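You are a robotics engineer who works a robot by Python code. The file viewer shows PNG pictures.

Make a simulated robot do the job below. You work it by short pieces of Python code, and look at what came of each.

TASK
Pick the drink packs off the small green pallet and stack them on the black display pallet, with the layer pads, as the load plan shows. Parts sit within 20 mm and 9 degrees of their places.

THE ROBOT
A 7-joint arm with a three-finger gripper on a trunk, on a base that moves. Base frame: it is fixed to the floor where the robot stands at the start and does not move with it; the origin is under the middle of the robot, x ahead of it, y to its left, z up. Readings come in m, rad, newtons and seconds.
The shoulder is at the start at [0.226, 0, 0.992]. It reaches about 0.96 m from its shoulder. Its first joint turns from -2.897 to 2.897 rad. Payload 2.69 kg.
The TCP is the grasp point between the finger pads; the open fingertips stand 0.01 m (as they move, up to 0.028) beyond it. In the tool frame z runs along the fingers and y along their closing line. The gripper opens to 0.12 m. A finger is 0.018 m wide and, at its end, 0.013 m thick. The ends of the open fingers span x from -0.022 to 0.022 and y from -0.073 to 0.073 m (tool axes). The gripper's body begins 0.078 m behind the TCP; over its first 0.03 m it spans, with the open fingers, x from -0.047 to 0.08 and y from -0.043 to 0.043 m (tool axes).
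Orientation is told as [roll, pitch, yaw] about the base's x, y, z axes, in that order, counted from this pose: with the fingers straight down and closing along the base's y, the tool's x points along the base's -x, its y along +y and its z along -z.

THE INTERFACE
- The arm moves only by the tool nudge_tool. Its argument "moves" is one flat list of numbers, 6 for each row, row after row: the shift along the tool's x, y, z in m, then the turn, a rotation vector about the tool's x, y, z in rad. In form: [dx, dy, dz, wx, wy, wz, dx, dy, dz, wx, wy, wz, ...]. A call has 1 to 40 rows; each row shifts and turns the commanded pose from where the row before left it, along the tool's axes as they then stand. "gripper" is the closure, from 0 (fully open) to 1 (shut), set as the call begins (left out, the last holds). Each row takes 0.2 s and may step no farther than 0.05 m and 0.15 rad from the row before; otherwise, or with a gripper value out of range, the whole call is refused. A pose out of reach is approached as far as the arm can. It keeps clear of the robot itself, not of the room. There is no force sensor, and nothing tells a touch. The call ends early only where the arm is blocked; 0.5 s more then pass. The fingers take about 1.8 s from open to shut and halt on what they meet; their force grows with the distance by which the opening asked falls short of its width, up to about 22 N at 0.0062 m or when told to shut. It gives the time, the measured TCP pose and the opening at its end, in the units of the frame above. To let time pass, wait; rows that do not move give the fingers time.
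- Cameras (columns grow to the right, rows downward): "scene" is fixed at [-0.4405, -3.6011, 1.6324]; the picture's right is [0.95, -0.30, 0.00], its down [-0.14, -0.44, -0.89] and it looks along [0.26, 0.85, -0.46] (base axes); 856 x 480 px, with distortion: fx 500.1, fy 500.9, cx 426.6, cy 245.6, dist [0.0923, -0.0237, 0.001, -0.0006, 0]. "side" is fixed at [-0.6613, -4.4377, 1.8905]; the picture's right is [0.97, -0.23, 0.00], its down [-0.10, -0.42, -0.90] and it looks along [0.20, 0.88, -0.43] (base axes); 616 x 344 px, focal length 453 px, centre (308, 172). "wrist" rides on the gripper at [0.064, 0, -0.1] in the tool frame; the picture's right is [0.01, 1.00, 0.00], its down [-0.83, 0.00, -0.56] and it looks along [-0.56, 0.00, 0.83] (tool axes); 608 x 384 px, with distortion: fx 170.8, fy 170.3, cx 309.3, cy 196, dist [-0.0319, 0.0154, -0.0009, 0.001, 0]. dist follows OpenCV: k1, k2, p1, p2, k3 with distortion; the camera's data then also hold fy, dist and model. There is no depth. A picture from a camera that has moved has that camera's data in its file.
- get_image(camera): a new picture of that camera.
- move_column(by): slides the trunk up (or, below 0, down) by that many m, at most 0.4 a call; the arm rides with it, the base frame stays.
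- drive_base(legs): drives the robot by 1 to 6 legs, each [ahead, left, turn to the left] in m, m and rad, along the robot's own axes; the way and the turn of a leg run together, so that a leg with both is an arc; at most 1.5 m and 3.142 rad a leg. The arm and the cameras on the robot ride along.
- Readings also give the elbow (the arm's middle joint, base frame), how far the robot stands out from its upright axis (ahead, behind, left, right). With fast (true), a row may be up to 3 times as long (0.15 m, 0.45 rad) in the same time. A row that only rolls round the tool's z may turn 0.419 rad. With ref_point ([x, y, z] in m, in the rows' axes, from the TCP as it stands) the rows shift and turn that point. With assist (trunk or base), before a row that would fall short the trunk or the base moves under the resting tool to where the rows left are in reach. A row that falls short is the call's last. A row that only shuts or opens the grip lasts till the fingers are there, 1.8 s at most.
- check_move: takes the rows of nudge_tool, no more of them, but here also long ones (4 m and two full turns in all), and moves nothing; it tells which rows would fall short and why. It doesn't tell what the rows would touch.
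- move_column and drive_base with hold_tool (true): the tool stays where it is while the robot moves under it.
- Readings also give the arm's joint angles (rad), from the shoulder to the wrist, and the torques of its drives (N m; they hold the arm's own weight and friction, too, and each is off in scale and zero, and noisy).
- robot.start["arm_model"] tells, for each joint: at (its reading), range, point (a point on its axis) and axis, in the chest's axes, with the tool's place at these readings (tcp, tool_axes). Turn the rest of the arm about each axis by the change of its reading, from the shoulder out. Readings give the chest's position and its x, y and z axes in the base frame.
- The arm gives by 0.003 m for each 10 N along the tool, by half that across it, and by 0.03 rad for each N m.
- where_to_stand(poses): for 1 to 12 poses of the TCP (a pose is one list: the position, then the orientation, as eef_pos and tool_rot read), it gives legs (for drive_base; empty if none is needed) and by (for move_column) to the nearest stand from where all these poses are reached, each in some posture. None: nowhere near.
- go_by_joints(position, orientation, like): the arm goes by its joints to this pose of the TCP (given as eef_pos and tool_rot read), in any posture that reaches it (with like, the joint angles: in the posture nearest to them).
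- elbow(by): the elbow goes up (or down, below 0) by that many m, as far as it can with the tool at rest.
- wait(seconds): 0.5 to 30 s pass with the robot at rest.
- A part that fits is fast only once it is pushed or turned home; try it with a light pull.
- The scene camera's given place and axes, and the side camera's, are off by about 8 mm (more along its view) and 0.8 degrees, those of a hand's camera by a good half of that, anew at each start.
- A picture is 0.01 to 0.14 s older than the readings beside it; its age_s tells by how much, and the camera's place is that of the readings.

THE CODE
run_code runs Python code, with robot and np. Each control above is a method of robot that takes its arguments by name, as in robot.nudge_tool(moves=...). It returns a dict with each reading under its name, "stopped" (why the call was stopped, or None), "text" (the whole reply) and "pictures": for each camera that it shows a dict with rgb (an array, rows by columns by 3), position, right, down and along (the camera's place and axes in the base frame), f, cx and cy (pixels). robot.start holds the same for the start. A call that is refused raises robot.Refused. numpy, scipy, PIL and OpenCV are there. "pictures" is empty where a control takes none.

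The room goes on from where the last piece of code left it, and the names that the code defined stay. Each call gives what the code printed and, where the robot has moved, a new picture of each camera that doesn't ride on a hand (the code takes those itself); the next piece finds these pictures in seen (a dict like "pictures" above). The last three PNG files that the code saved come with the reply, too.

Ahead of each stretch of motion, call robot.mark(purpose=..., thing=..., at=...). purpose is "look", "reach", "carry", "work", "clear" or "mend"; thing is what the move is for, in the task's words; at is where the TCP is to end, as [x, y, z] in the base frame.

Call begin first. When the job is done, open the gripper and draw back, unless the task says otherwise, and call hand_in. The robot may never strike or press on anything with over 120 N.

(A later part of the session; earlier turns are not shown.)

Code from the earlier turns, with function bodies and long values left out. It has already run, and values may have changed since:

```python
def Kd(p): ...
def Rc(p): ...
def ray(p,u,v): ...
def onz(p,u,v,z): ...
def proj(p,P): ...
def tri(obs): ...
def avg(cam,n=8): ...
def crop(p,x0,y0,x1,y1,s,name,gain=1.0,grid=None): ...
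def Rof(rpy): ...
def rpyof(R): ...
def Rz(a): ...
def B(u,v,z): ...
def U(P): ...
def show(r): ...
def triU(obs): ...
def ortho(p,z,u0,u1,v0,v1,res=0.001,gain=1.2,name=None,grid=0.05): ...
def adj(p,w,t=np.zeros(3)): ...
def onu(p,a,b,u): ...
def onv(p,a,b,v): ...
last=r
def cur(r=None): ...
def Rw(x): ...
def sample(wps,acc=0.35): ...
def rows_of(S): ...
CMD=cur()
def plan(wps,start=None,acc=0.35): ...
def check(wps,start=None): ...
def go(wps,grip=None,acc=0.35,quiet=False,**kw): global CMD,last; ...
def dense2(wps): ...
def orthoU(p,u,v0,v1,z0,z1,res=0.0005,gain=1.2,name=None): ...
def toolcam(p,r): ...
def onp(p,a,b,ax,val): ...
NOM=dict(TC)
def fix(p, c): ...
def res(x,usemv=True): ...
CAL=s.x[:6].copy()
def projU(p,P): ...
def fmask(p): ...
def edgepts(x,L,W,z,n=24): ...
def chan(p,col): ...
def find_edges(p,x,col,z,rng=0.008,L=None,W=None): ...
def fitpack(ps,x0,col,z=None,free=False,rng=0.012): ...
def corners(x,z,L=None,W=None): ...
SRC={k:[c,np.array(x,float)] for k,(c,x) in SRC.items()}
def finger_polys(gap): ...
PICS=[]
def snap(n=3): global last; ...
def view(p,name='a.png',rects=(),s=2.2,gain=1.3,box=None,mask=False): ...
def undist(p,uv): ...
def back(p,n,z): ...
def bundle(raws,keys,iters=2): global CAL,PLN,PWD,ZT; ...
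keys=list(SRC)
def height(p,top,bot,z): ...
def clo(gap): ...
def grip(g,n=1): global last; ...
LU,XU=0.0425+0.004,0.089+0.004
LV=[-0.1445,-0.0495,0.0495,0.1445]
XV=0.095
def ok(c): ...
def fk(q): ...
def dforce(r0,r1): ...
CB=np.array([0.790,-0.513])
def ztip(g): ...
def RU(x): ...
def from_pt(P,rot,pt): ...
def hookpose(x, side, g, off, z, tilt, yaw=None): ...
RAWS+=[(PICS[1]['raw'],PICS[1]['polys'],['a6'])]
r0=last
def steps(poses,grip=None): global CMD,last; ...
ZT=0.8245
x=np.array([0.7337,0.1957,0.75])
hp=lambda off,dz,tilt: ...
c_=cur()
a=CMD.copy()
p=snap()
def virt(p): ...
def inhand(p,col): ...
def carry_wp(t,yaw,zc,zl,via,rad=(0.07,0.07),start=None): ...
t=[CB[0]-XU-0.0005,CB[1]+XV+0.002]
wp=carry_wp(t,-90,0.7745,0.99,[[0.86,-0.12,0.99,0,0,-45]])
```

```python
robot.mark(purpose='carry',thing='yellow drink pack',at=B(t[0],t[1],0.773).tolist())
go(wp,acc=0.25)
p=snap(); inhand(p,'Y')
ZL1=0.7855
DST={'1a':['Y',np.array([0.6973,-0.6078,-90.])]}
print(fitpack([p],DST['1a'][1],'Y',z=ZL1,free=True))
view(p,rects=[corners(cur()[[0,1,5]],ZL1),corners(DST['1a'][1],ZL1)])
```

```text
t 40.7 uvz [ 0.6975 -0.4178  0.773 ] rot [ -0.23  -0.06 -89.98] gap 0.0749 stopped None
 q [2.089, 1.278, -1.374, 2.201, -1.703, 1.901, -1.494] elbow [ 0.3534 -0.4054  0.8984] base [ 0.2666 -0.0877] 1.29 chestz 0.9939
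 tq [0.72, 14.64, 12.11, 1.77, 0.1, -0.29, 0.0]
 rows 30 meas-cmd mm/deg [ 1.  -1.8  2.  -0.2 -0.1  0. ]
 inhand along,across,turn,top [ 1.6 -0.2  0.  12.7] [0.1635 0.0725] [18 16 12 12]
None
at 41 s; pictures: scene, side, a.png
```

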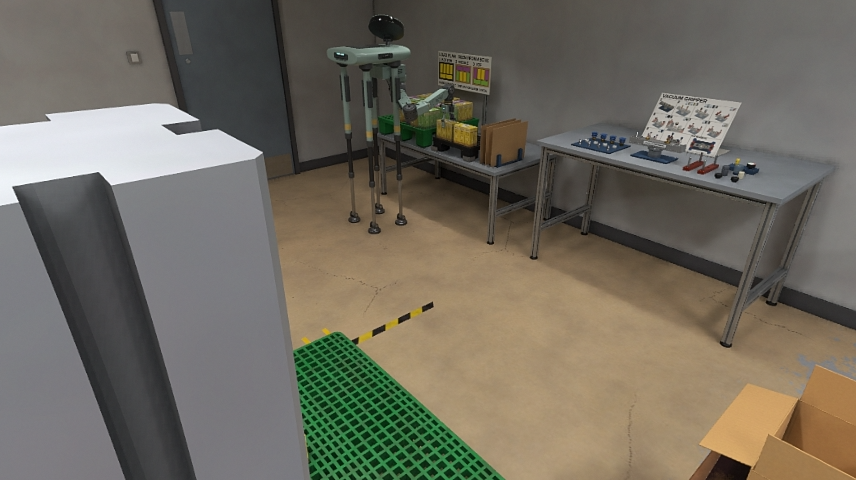

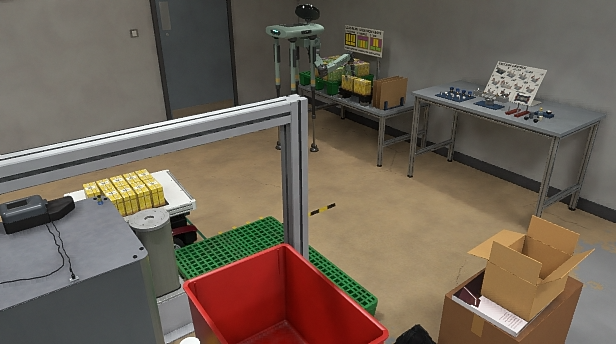

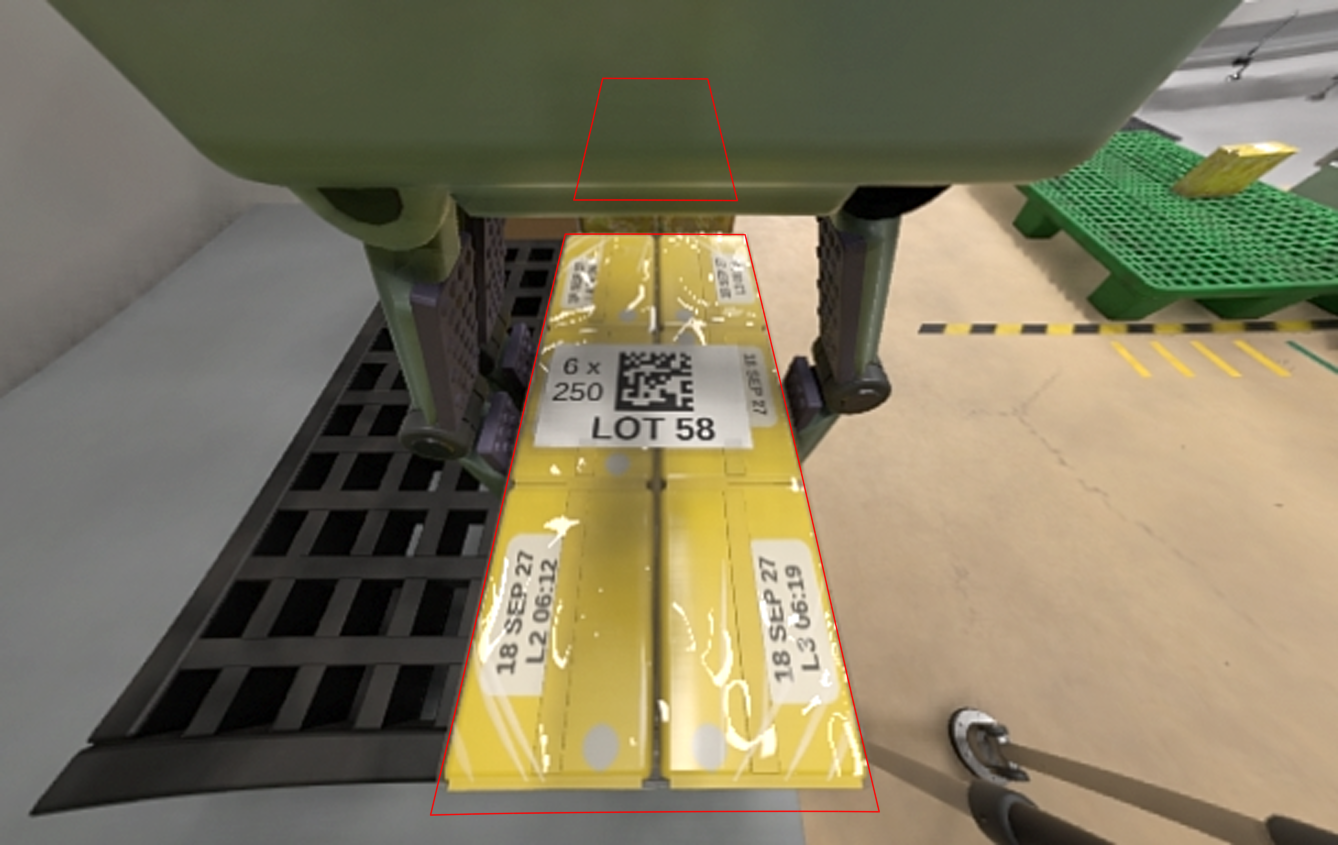

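```python
DST['1b']=['Y',np.array([0.6973,-0.4194,-90.])]
GONE={'a6','a5'}
NAME={'Y':'yellow','G':'green','P':'purple'}
def release(gap,col):
    robot.mark(purpose='clear',thing=NAME[col]+' drink pack',at=B(CMD[0],CMD[1],CMD[2]+0.08).tolist())
    grip(clo(gap))
def survey(p,ks,upd=True):
    for k in ks:
        if k in GONE: continue
        f=fitpack([p],SRC[k][1],SRC[k][0],free=True)
        if f is None: print(k,'none'); continue
        n=f['n']; print(k,SRC[k][0],f['x'],f['dims'],n,round(f['rms'],2),'was',SRC[k][1])
        if upd and min(n[:2])>=8 and min(n[2:])>=4 and f['rms']<0.4: SRC[k][1]=f['x'].copy()
def reach(k,zt,via,yaw=None,pre=None,near=()):
    col,x=SRC[k]; yaw=x[2] if yaw is None else yaw
    pre=np.array([x[0],x[1],0.878,0,0,yaw]) if pre is None else pre
    wp=[([CMD[0],CMD[1],zt,0,0,CMD[5]],(zt-CMD[2]-0.05,0.1),0.9)]+[(w,0.25,1) for w in via]+[(pre+[0,0,0.04,0,0,0],(0.1,0.04),1),(pre,0,0.7)]
    c=check(wp)
    if not ok(c): return None
    robot.mark(purpose='reach',thing=NAME[col]+' drink pack',at=B(x[0],x[1],0.812).tolist())
    go(wp); p=snap(); survey(p,[k]+list(near))
    view(p,rects=[corners(SRC[j][1],ZT) for j in [k]+list(near) if j not in GONE]); return p
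release(0.089,'Y')
p=reach('a4',0.92,[[0.80,-0.17,0.95,0,0,-45]],near=['a3','b3','b4','b5','a2'])
```

```text
grip t 41.5 gap 0.0895 meas-cmd [ 0.1 -1.4 -1.4 -0.2 -0.1  0. ] None
18 rows: every row is in reach
t 45.6 uvz [0.7294 0.1097 0.8779] rot [-0.23  0.06  1.18] gap 0.0895 stopped None
 q [0.595, 1.861, -1.276, 2.381, -1.157, 1.559, -1.321] elbow [ 0.7943 -0.2451  1.1021] base [ 0.2666 -0.0877] 1.29 chestz 0.9931
 tq [0.78, 10.64, 8.28, -1.87, -0.11, -0.14, 0.08]
 rows 18 meas-cmd mm/deg [-1.2  1.8 -0.1 -0.2  0.1  0.3]
a4 Y [0.7306 0.1065 0.5678] [0.1616 0.072 ] [24 24 12 12] 0.04 was [0.7305 0.108  0.9119]
a3 P [ 0.7355 -0.0121  1.4668] [0.1632 0.0717] [12 16  0 12] 0.34 was [ 0.7352 -0.0115  1.1039]
b3 Y [ 0.9111  0.0096 -0.1654] [0.1633 0.0722] [13  0  0  4] 0.17 was [0.9122 0.0107 0.1991]
b4 G [ 0.9116  0.1055 -1.0645] [0.1633 0.0717] [12 13  0 12] 0.18 was [ 0.9126  0.1067 -0.7723]
b5 G [0.908  0.2049 0.1211] [0.1633 0.0722] [ 0 13  0  3] 0.03 was [ 0.9086  0.2063 -0.4869]
a2 Y [ 0.7152 -0.0966 -1.4434] [0.1632 0.0724] [22 12 10  0] 0.21 was [ 0.7156 -0.096  -1.6767]
at 46 s; pictures: scene, side, a.png
```

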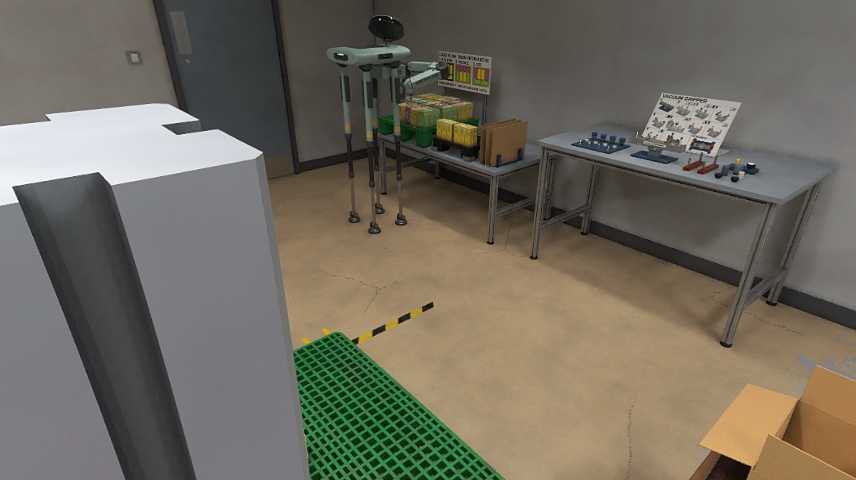

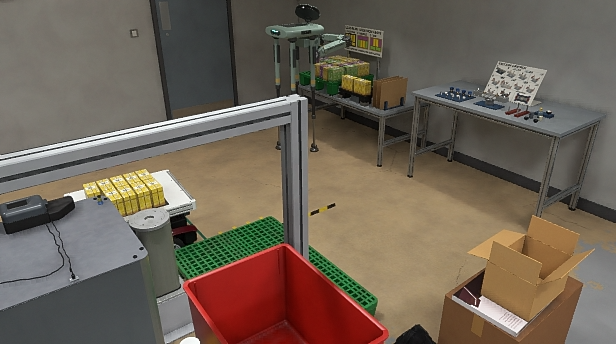

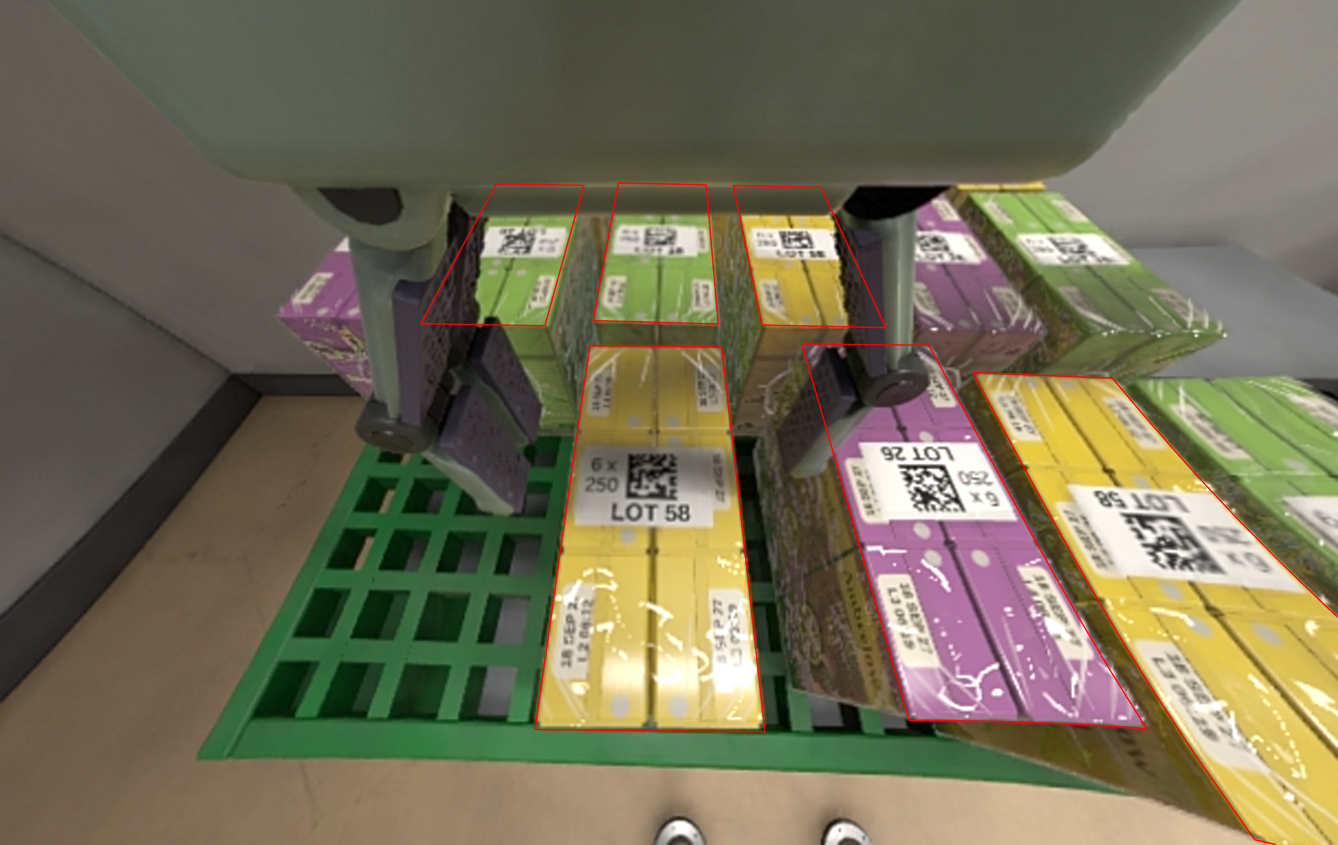

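```python
def relfit(p,k,yawoff=0):
    # pack's pose if the hand were exactly at its commanded pose
    q=fix(NOM,CAL); R=Rw(CMD); v={j:p[j] for j in('rgb','f','cx','cy','fy','dist','polys')}
    for j in('right','down','along','position'): v[j]=R@q[j]
    v['position']=v['position']+B(*CMD[:3])
    f=fitpack([v],SRC[k][1],SRC[k][0],free=True); return f['x']
def pick(k,p,dv=0.0,z=0.812,gap=None,yawadd=0):
    col,xa=SRC[k]; xr=relfit(p,k); x=(xa+xr)/2; print(' abs',xa,'rel',xr)
    yaw=x[2]+yawadd; a=np.radians(yaw); x[:2]+=dv*np.array([-np.sin(a),np.cos(a)])
    robot.mark(purpose='reach',thing=NAME[col]+' drink pack',at=B(x[0],x[1],z).tolist())
    r0=last
    go([([x[0],x[1],0.866,0,0,yaw],0.004,0.4),([x[0],x[1],z,0,0,yaw],0,0.4)],grip=None if gap is None else clo(gap),quiet=True)
    if last['stopped'] or cur()[2]-z>0.004: print('BLOCKED',dforce(r0,last)); show(last); return None
    grip(0.5); q=snap(); o=inhand(q,col); GONE.add(k)
    view(q,rects=[corners(cur()[[0,1,5]],ZT)]); return o
def place(key,col,t,yaw,zc,zl,via,o,rad=(0.07,0.07),**kw):
    a=np.radians(yaw); tt=np.array(t)-o[0]/1000*np.array([np.cos(a),np.sin(a)])
    zc=zc-(o[3]-12.5)/1000*0.5
    wp=carry_wp(tt,yaw,zc,zl,via,rad); c=check(wp)
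    if not ok(c): return None
    robot.mark(purpose='carry',thing=NAME[col]+' drink pack',at=B(tt[0],tt[1],zc).tolist())
    go(wp,acc=0.25,**kw); p=snap(); o2=inhand(p,col); c_=cur()
    if o2 is None: o2=o
    DST[key]=[col,np.r_[c_[:2]+o2[0]/1000*np.array([np.cos(a),np.sin(a)]),c_[5]+o2[2]]]
    print(key,DST[key],'wanted',t)
    view(p,rects=[corners(d[1],c_[2]+0.0125) for j,d in DST.items() if j[0]==key[0]]); return p
o=pick('a4',p)
if o is not None and last['finger_gap']>0.07:
    p=place('1c','Y',[CB[0]+LU,CB[1]+LV[0]],0,0.7725,0.99,[[0.85,-0.2,0.99,0,0,0]],o)
```

```text
abs [0.7306 0.1065 0.5678] rel [0.7315 0.1091 0.3568]
 rows 5 meas-cmd mm/deg [-0.6 -0.3  0.7 -0.2  0.1  0.3]
 grip t 47.6 gap 0.0748 meas-cmd [-1.4  1.8  1.1  0.   0.1  0.3] None
 inhand along,across,turn,top [ 1.5 -0.3 -0.  12.7] [0.1643 0.0725] [15 22 12 12]
32 rows: would fall short: row 19, 20, 21, 22, 23, 24, 25 (row 19: joint 6, 7 at its end (1 is at the shoulder); short by 0.009 m and 0.0 rad; another posture of the arm reaches the last pose; with assist the robot looks for a place from which the rows are in reach)
at 48 s; pictures: scene, side, a.png
```

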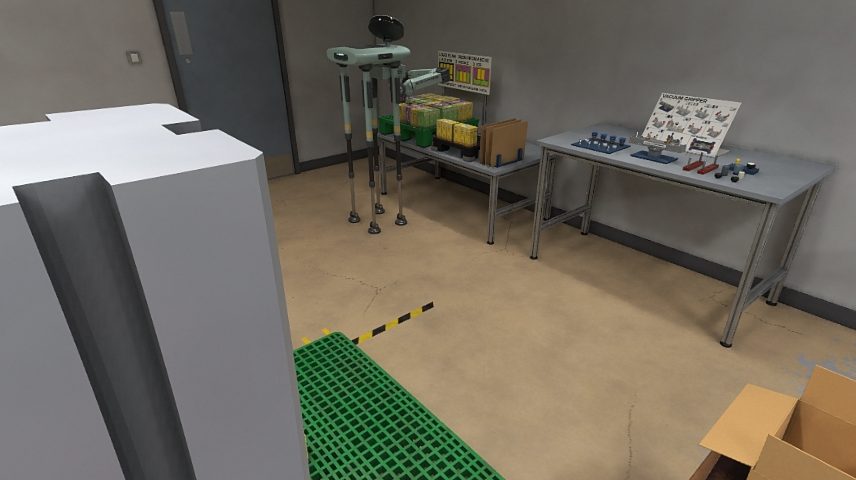

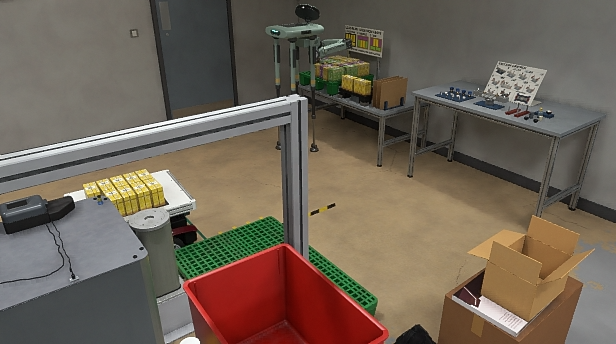

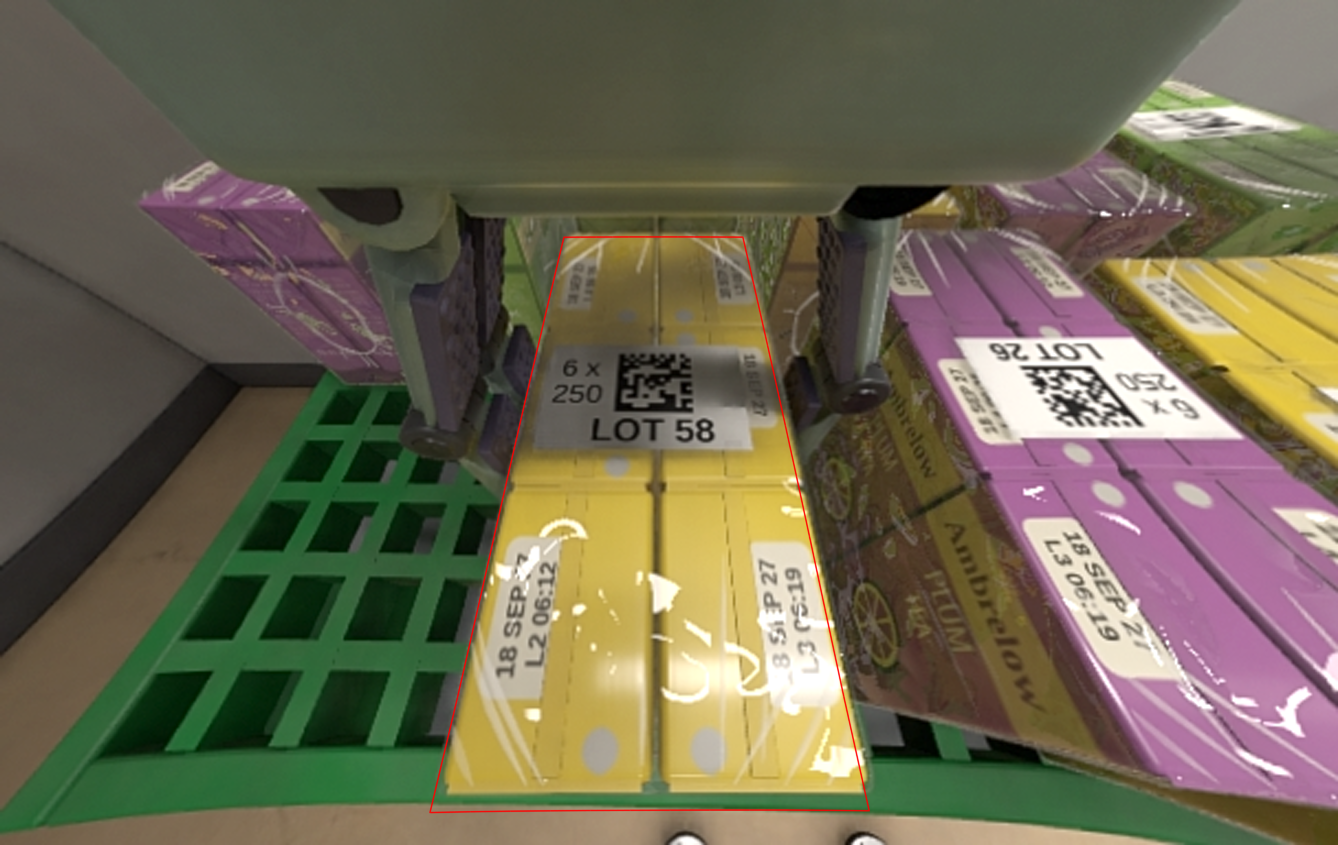

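```python
t=[CB[0]+LU-0.0015,CB[1]+LV[0]]
for yaw,via in[(0,[[0.86,-0.33,0.99,0,0,0],[0.84,-0.55,0.93,0,0,0]]),(0,[[0.87,-0.33,0.99,0,0,0],[0.85,-0.5,0.86,0,0,0]]),(-180,[[0.85,-0.25,0.99,0,0,-85]])]:
    check(carry_wp(t,yaw,0.7725,0.99,via))
```

```text
31 rows: would fall short: row 20, 21, 22, 23, 24, 25, 28 (row 20: joint 6, 7 at its end (1 is at the shoulder); short by 0.026 m and 0.017 rad; another posture of the arm reaches the last pose; with assist the robot looks for a place from which the rows are in reach)
29 rows: would fall short: row 20, 21, 22, 23, 24, 25 (row 20: joint 6, 7 at its end (1 is at the shoulder); short by 0.026 m and 0.0 rad; another posture of the arm reaches the last pose; with assist the robot looks for a place from which the rows are in reach)
38 rows: every row is in reach
at 48 s; pictures: scene, side
```

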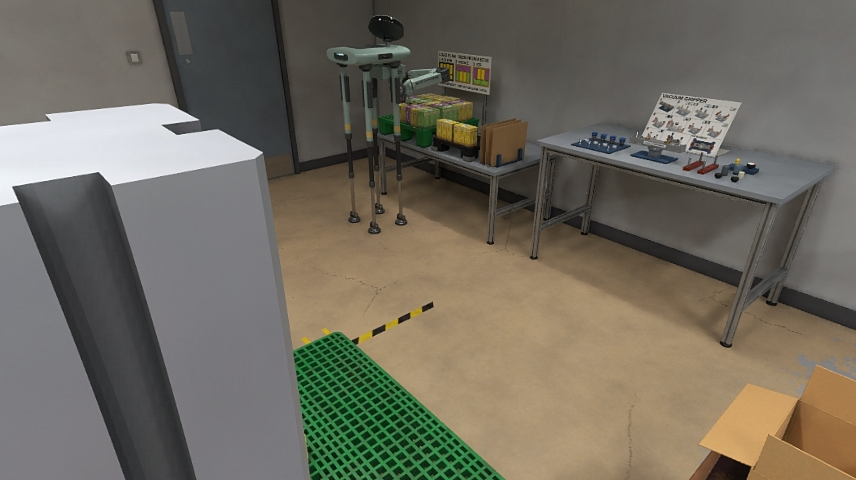

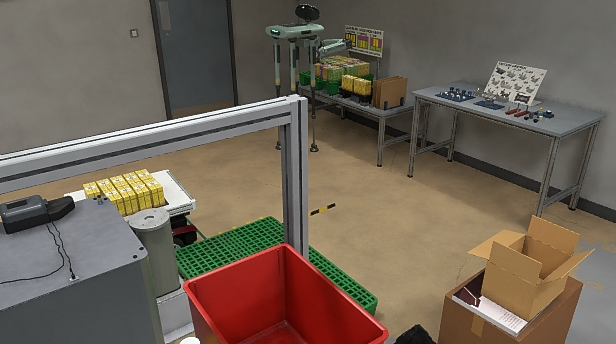

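```python
p=place('1c','Y',[CB[0]+LU,CB[1]+LV[0]],-180,0.7725,0.99,[[0.85,-0.25,0.99,0,0,-85]],o)
```

```text
38 rows: every row is in reach
t 55.7 uvz [ 0.8409 -0.6566  0.7721] rot [  -0.11    0.   -179.65] gap 0.0748 stopped None
 q [1.522, 1.621, -1.613, 0.976, -1.504, 1.566, -0.539] elbow [ 0.547  -0.4437  1.0093] base [ 0.2666 -0.0877] 1.29 chestz 0.9914
 tq [0.57, 26.75, 10.14, -0.13, 0.03, 0.49, 0.01]
 rows 39 meas-cmd mm/deg [ 2.9  0.9  3.2 -0.1  0.   0.4]
 inhand along,across,turn,top [ 1.3 -0.2 -0.  12.8] [0.1636 0.0725] [17 22 12 12]
1c ['Y', array([   0.8396,   -0.6566, -179.6749])] wanted [np.float64(0.8365), np.float64(-0.6575)]
at 56 s; pictures: scene, side, a.png
```

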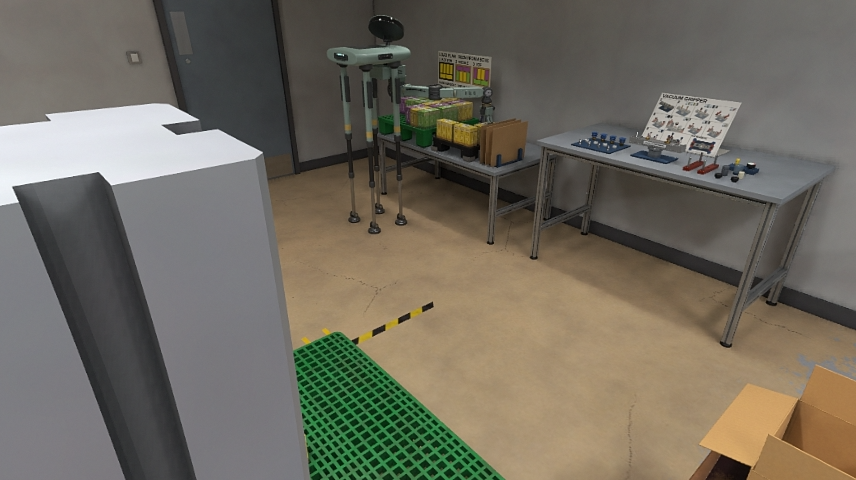

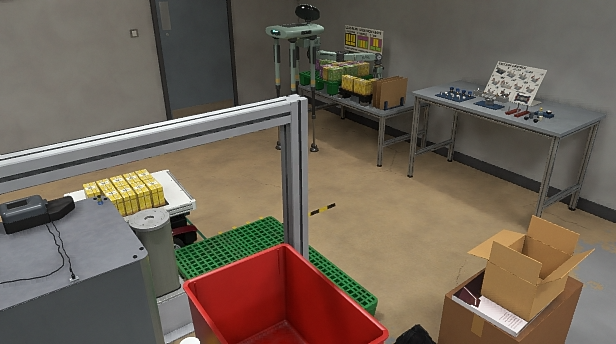

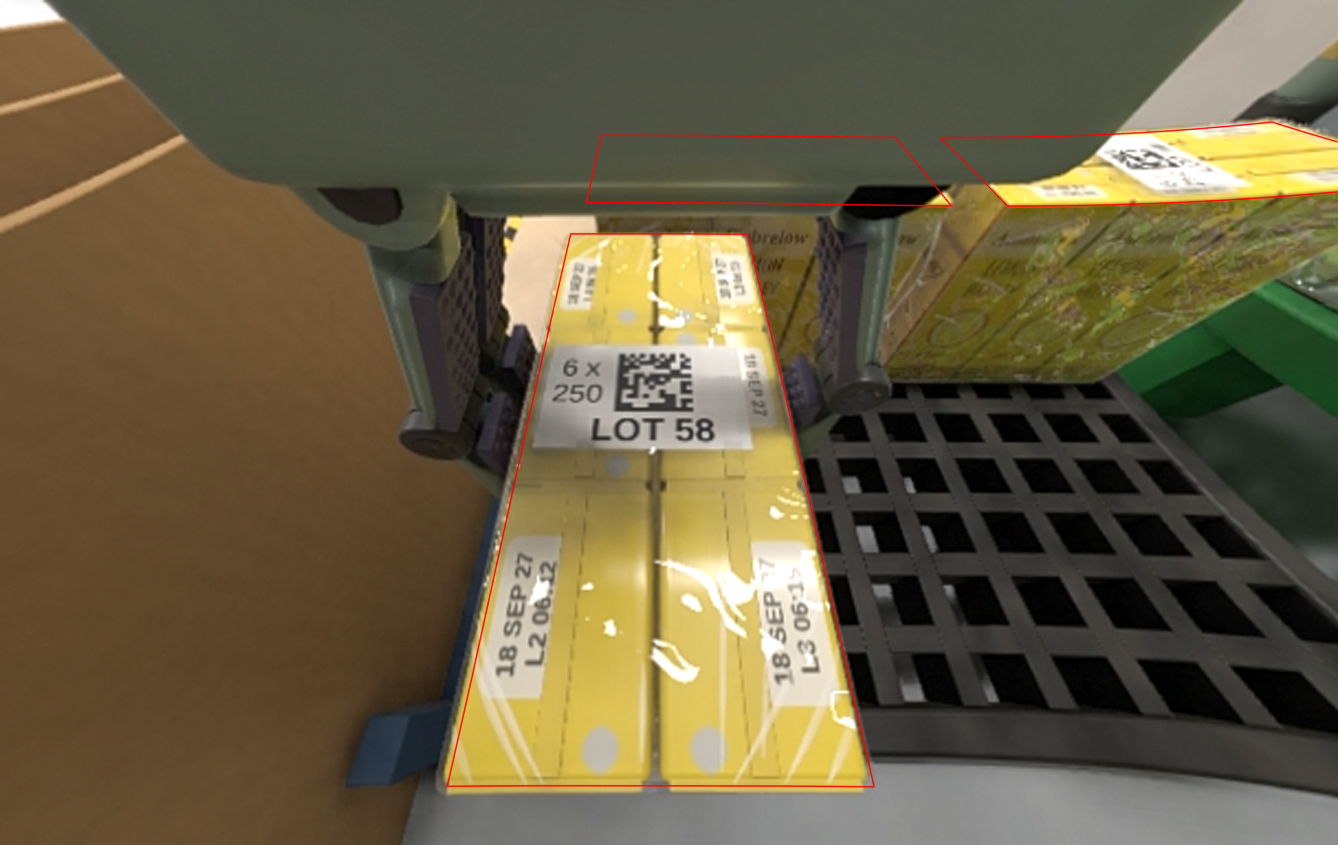

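```python
CMD=CMD+[0.002,0.0003,0,-0.1,0.08,0.22]
def sync(k=0.3):
    global CMD
    e=cur()-CMD; e[3:]=(e[3:]+180)%360-180
    if np.abs(e[:3]).max()<0.005: CMD=CMD+k*e*[1,1,1,0.4,0.4,0.5]
release(0.0825,'Y')
p=reach('b3',0.92,[[0.9,-0.3,0.94,0,0,-180]],yaw=-180,near=['b2','b4','a3','c3'])
print(relfit(p,'b3'),relfit(p,'b2'),relfit(p,'b4'))
```

```text
grip t 56.4 gap 0.0827 meas-cmd [-0.4 -0.1 -0.7  0.1 -0.1  0.1] None
20 rows: every row is in reach
t 60.9 uvz [0.9121 0.0091 0.8769] rot [   0.23   -0.34 -179.99] gap 0.0827 stopped None
 q [0.833, 1.916, -1.468, 1.99, -1.21, 1.527, 1.183] elbow [ 0.7492 -0.3083  1.1181] base [ 0.2666 -0.0877] 1.29 chestz 0.9918
 tq [0.88, 13.77, 10.71, -1.7, -0.13, -0.08, 0.1]
 rows 20 meas-cmd mm/deg [-0.1 -1.5 -1.1  0.2 -0.3  0. ]
b3 Y [0.9091 0.0136 0.3305] [0.1638 0.073 ] [24 24 12 12] 0.17 was [0.9122 0.0107 0.1991]
b2 P [ 0.9088 -0.0829 -1.5691] [0.1634 0.0718] [14 12 12  1] 0.3 was [ 0.9118 -0.0847 -1.9005]
b4 G [ 0.9096  0.1099 -0.7626] [0.1641 0.0725] [14 16 12  2] 0.26 was [ 0.9126  0.1067 -0.7723]
a3 P [ 0.7326 -0.009   1.0653] [0.1632 0.0723] [14 14 12  0] 0.28 was [ 0.7352 -0.0115  1.1039]
c3 none
[0.9092 0.0135 0.3077] [ 0.9088 -0.0839 -1.7878] [ 0.9096  0.1109 -0.6629]
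at 61 s; pictures: scene, side, a.png
```

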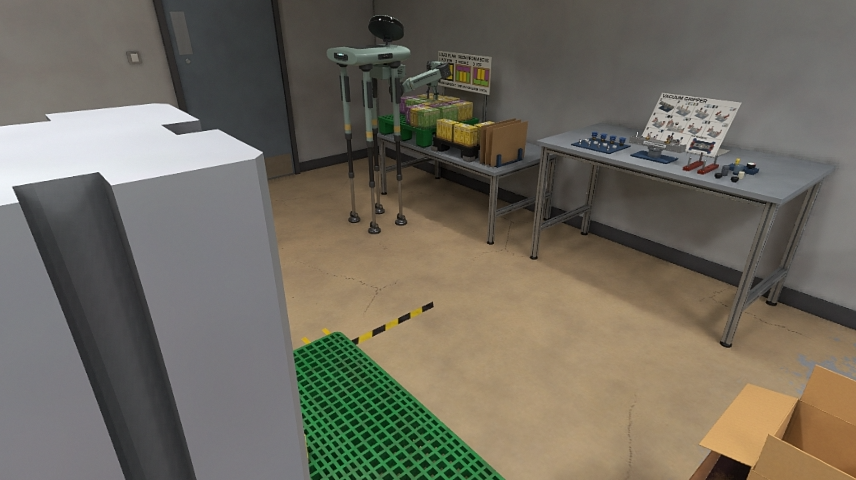

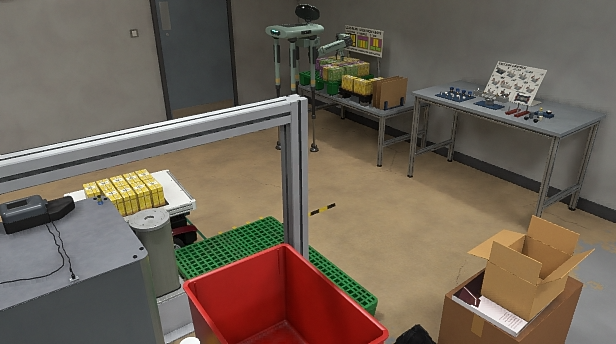

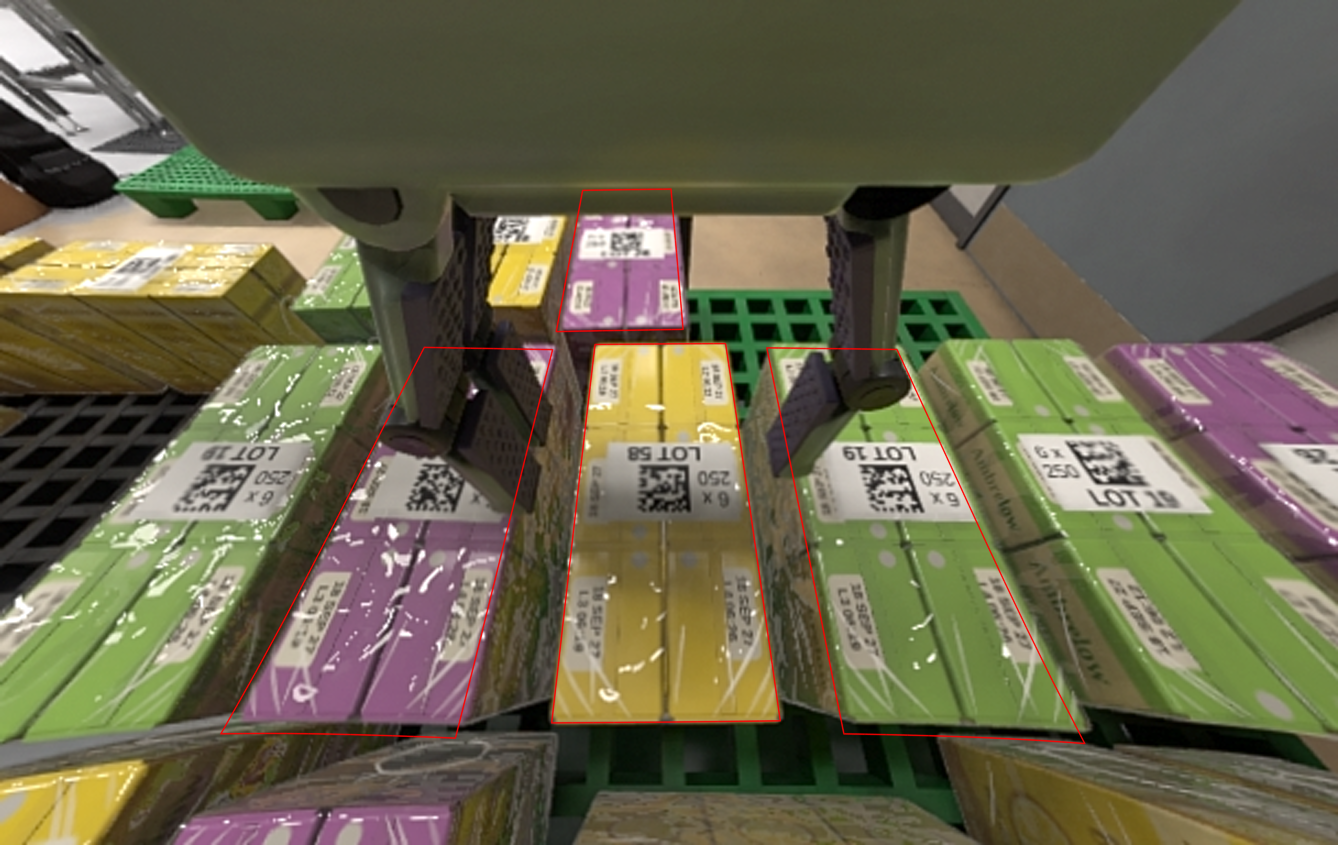

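```python
pb3=p
i4=[i for i,q_ in enumerate(PICS) if abs(q_['pose'][1]-0.1097)<0.001 and q_['pose'][2]>0.87][0]; pa4=PICS[i4]
SRC['a5'][1]=np.array([0.7334,0.1964,0.775])
RAWS+=[(pa4['raw'],pa4['polys'],['a3','b3','b4','b5','a2']),(pb3['raw'],pb3['polys'],['b3','b2','b4','b1','b5','a3'])]
bundle(RAWS,keys,1)
p=fix(pb3['raw'],CAL)|{k:pb3[k] for k in('polys','raw','pose')}
for k in('b3','b2','b4'): print(k,fitpack([p],SRC[k][1],SRC[k][0],free=True)['x'],relfit(p,k))
print(res(np.r_[CAL,0.0168,0.0099,-0.037,0.0127],False).round(1))
for i in(1,2,3): inhand(PICS[i],'Y')
```

```text
[-0.4616  2.3776  1.5193] [ 0.5318 -0.0723  0.2991] [ 0.0169  0.0099 -0.037   0.0127  0.8239  0.1629  0.0721] 133.32433736338635
[[ 0.2415  0.0378 -0.0387 -0.161  -0.0441 -0.1065]
 [ 0.4635 -0.23   -0.0732  0.0239  0.0937 -0.09  ]
 [-0.3245  0.7046 -1.4203 -0.0603 -0.1611  0.0355]
 [ 0.1307 -0.0326  0.3444  0.0389 -0.0092 -0.0645]
 [-0.2595 -0.4376 -0.0232  0.0247 -0.016   0.0155]
 [ 1.0339 -0.1789 -0.2404 -0.0034  0.0488  0.0222]
 [ 1.8785 -2.0803  0.0235  0.0047  0.1109  0.0341]]
a1 ['G', array([ 0.7154, -0.1835,  3.1731])]
a2 ['Y', array([ 0.7153, -0.0958, -1.5546])]
a3 ['P', array([ 0.7349, -0.0114,  1.281 ])]
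a4 ['Y', array([0.7302, 0.1081, 0.9976])]
a5 ['Y', array([0.733 , 0.1964, 0.8013])]
a6 ['Y', array([ 0.7316,  0.3   , -1.5566])]
b1 ['G', array([ 0.9104, -0.1803, -0.5299])]
b2 ['P', array([ 0.9109, -0.0847, -1.662 ])]
b3 ['Y', array([0.9113, 0.0113, 0.3625])]
b4 ['G', array([ 0.9118,  0.107 , -0.6835])]
b5 ['G', array([ 0.9081,  0.2065, -0.0537])]
b6 ['P', array([ 0.91,  0.3 , -0.  ])]
c1 ['Y', array([ 1.0798, -0.1753,  1.4771])]
c2 ['P', array([ 1.0912, -0.0855, -0.2069])]
c3 ['Y', array([ 1.0696,  0.0569, 89.4363])]
c4 ['Y', array([ 1.1624,  0.0668, 94.0942])]
c5 ['Y', array([ 1.0935,  0.201 , -0.7839])]
c6 ['Y', array([1.0929, 0.2956, 0.8569])]
b3 [0.909  0.0136 0.3359] [0.909  0.0134 0.3326]
b2 [ 0.9087 -0.0832 -1.588 ] [ 0.9088 -0.0844 -1.7592]
b4 [ 0.9094  0.1101 -0.7306] [ 0.9094  0.1112 -0.6385]
[-1.1 -1.5 -1.  -1.4  0.8  0.   0.2  1.4  1.6 -0.7  1.9 -1.9 -0.7  1.  -1.8  1.3  0.5  0.   2.7 -0.9 -1.6  0.5 -0.6  1.6 -0.1  0.6  0.4  1.3 -0.2
  0.7 -1.2 -0.1 -0.6]
 inhand along,across,turn,top [-0.3 -0.3 -0.1 12.5] [0.1651 0.0725] [13 22 12 12]
 inhand along,across,turn,top [-0.7 -0.3 -0.2 12.5] [0.1645 0.0725] [12 20  8 12]
 inhand along,across,turn,top [-0.8 -0.  -0.1 12.6] [0.1644 0.0726] [18 18 12 12]
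at 61 s; pictures: none, as the robot has not moved
```

```python
def pick(k,p,dv=0.0,z=0.812,gap=None,yawadd=0,tight=False):
    col,xa=SRC[k]; xa=fitpack([p],xa,col,free=True)['x']; xr=relfit(p,k); x=0.4*xa+0.6*xr; print(' abs',xa,'rel',xr)
    yaw=x[2]+yawadd; a=np.radians(x[2]); x[:2]+=dv*np.array([-np.sin(a),np.cos(a)])
    robot.mark(purpose='reach',thing=NAME[col]+' drink pack',at=B(x[0],x[1],z).tolist())
    r0=last; gr=None if gap is None else clo(gap)
    for zz in([0.841,z] if tight else [z]):
        w=[([x[0],x[1],0.868,0,0,yaw],0.003,0.3)] if CMD[2]>0.87 else []
        go(w+[([x[0],x[1],zz,0,0,yaw],0,0.4)],grip=gr,quiet=True)
        if last['stopped'] or cur()[2]-zz>0.0035: 
            print('BLOCKED',dforce(r0,last)); show(last); view(snap(),rects=[corners(x,ZT)]); return None
    grip(0.5); q=snap(); o=inhand(q,col); GONE.add(k)
    view(q,rects=[corners(cur()[[0,1,5]],ZT)]); return o
o=pick('b3',p,yawadd=-180,tight=True)
if o is not None and last['finger_gap']>0.07:
    p=place('1d','Y',[CB[0]+LU,CB[1]+LV[1]],-180,0.7725,0.99,[[0.88,-0.3,0.99,0,0,-180]],o)
```

```text
abs [0.909  0.0136 0.3359] rel [0.909  0.0134 0.3326]
 rows 4 meas-cmd mm/deg [ 0.1 -0.7 -1.1  0.2 -0.2  0.1]
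 rows 3 meas-cmd mm/deg [-0.6  0.1  1.3  0.2 -0.2  0.1]
 grip t 63.8 gap 0.0747 meas-cmd [ 1.  -1.2  0.   0.2 -0.2  0.1] None
 inhand along,across,turn,top [-0.2  0.1 -0.  14.9] [0.1629 0.0726] [17 20 12  0]
28 rows: every row is in reach
t 69.7 uvz [ 0.8368 -0.5631  0.7705] rot [   0.06   -0.17 -179.7 ] gap 0.0747 stopped None
 q [1.677, 1.62, -1.593, 1.44, -1.52, 1.557, -0.225] elbow [ 0.4947 -0.4501  1.0093] base [ 0.2667 -0.0876] 1.29 chestz 0.9931
 tq [2.36, 23.06, 12.38, 0.25, -0.24, 0.23, 0.12]
 rows 28 meas-cmd mm/deg [ 0.5 -0.6  2.7  0.1 -0.2  0.3]
 inhand along,across,turn,top [ 0.   0.  -0.  14.7] [0.1637 0.0725] [17 22 12 12]
1d ['Y', array([   0.8368,   -0.5631, -179.7283])] wanted [np.float64(0.8365), np.float64(-0.5625)]
at 70 s; pictures: scene, side, a.png
```

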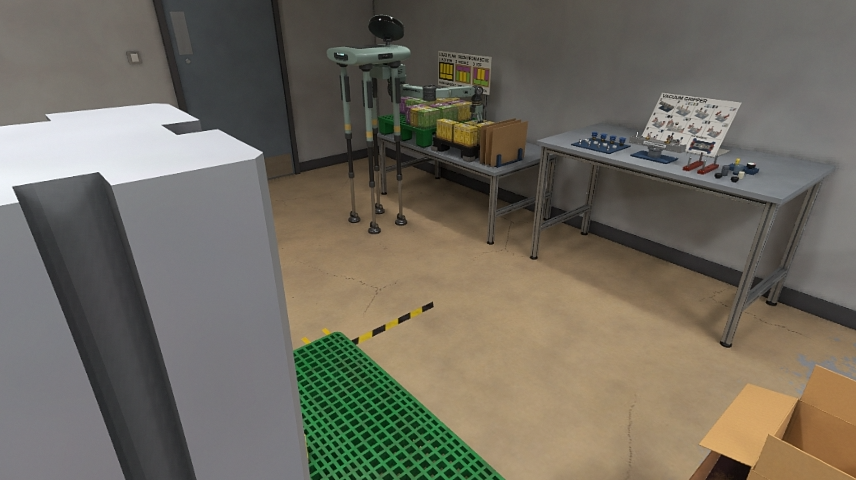

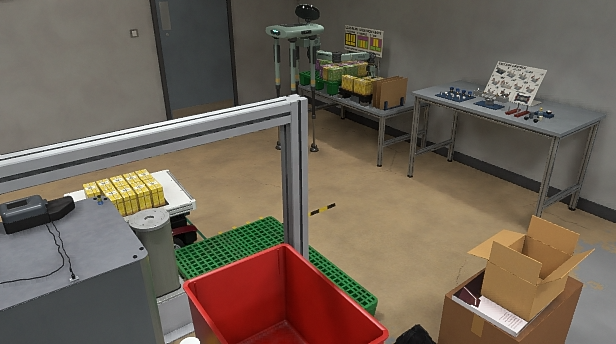

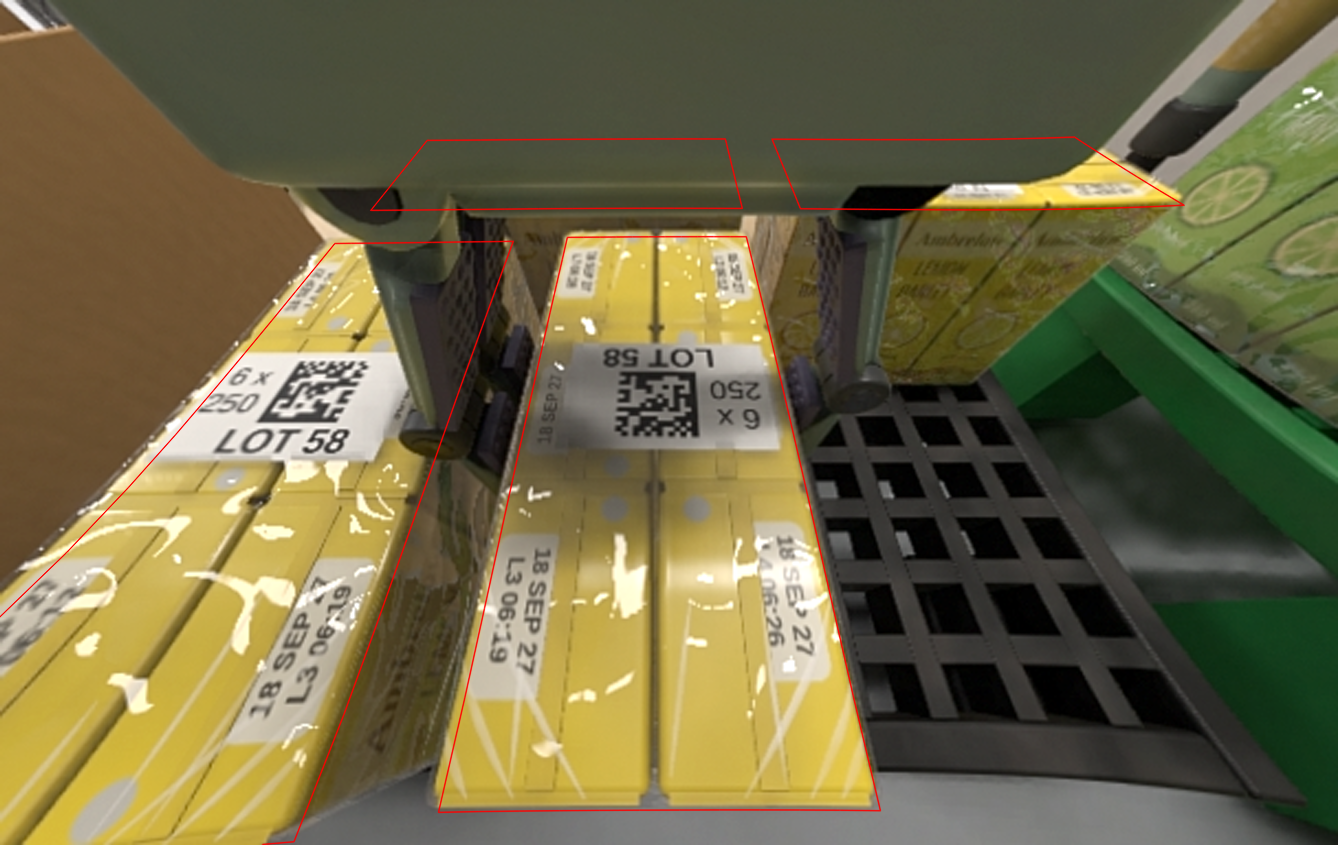

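```python
release(0.0815,'Y')
p=reach('c5',0.92,[[0.95,-0.25,0.94,0,0,-180]],yaw=-180.8,near=['c6','c3','c4','b5'])
if p: print(relfit(p,'c5'),relfit(p,'c6'),relfit(p,'c3'))
```

```text
grip t 70.6 gap 0.081 meas-cmd [-0.1  0.6  0.   0.3  0.1  0.3] None
23 rows: every row is in reach
t 75.9 uvz [1.0926 0.2014 0.8753] rot [   0.23   -0.29 -180.85] gap 0.0814 stopped None
 q [0.012, 1.836, -1.723, 0.888, -1.267, 1.628, 0.895] elbow [ 0.8399 -0.0502  1.0818] base [ 0.2666 -0.0877] 1.29 chestz 0.9929
 tq [0.95, 24.61, 8.25, -1.09, -0.11, -0.06, 0.02]
 rows 23 meas-cmd mm/deg [-0.9  0.5 -2.7  0.2 -0.3 -0. ]
c5 Y [ 1.0932  0.2029 -0.7771] [0.1656 0.0734] [24 24 12 12] 0.17 was [ 1.0935  0.201  -0.7839]
c6 Y [1.0936 0.3004 1.0881] [0.1659 0.0734] [14 16 12  2] 0.21 was [1.0929 0.2956 0.8569]
c3 Y [ 1.0716  0.0549 89.354 ] [0.163  0.0723] [ 7 22  0 12] 0.24 was [ 1.0696  0.0569 89.4363]
c4 Y [ 1.1638  0.0679 95.2631] [0.163  0.0721] [24  0 12  0] 0.01 was [ 1.1624  0.0668 94.0942]
b5 G [ 0.9064  0.2077 -0.1617] [0.1629 0.0723] [12 12 12  0] 0.14 was [ 0.9081  0.2065 -0.0537]
[ 1.0932  0.2025 -0.7388] [1.0934 0.3016 1.3724] [ 1.0713  0.0518 89.5165]
at 76 s; pictures: scene, side, a.png
```

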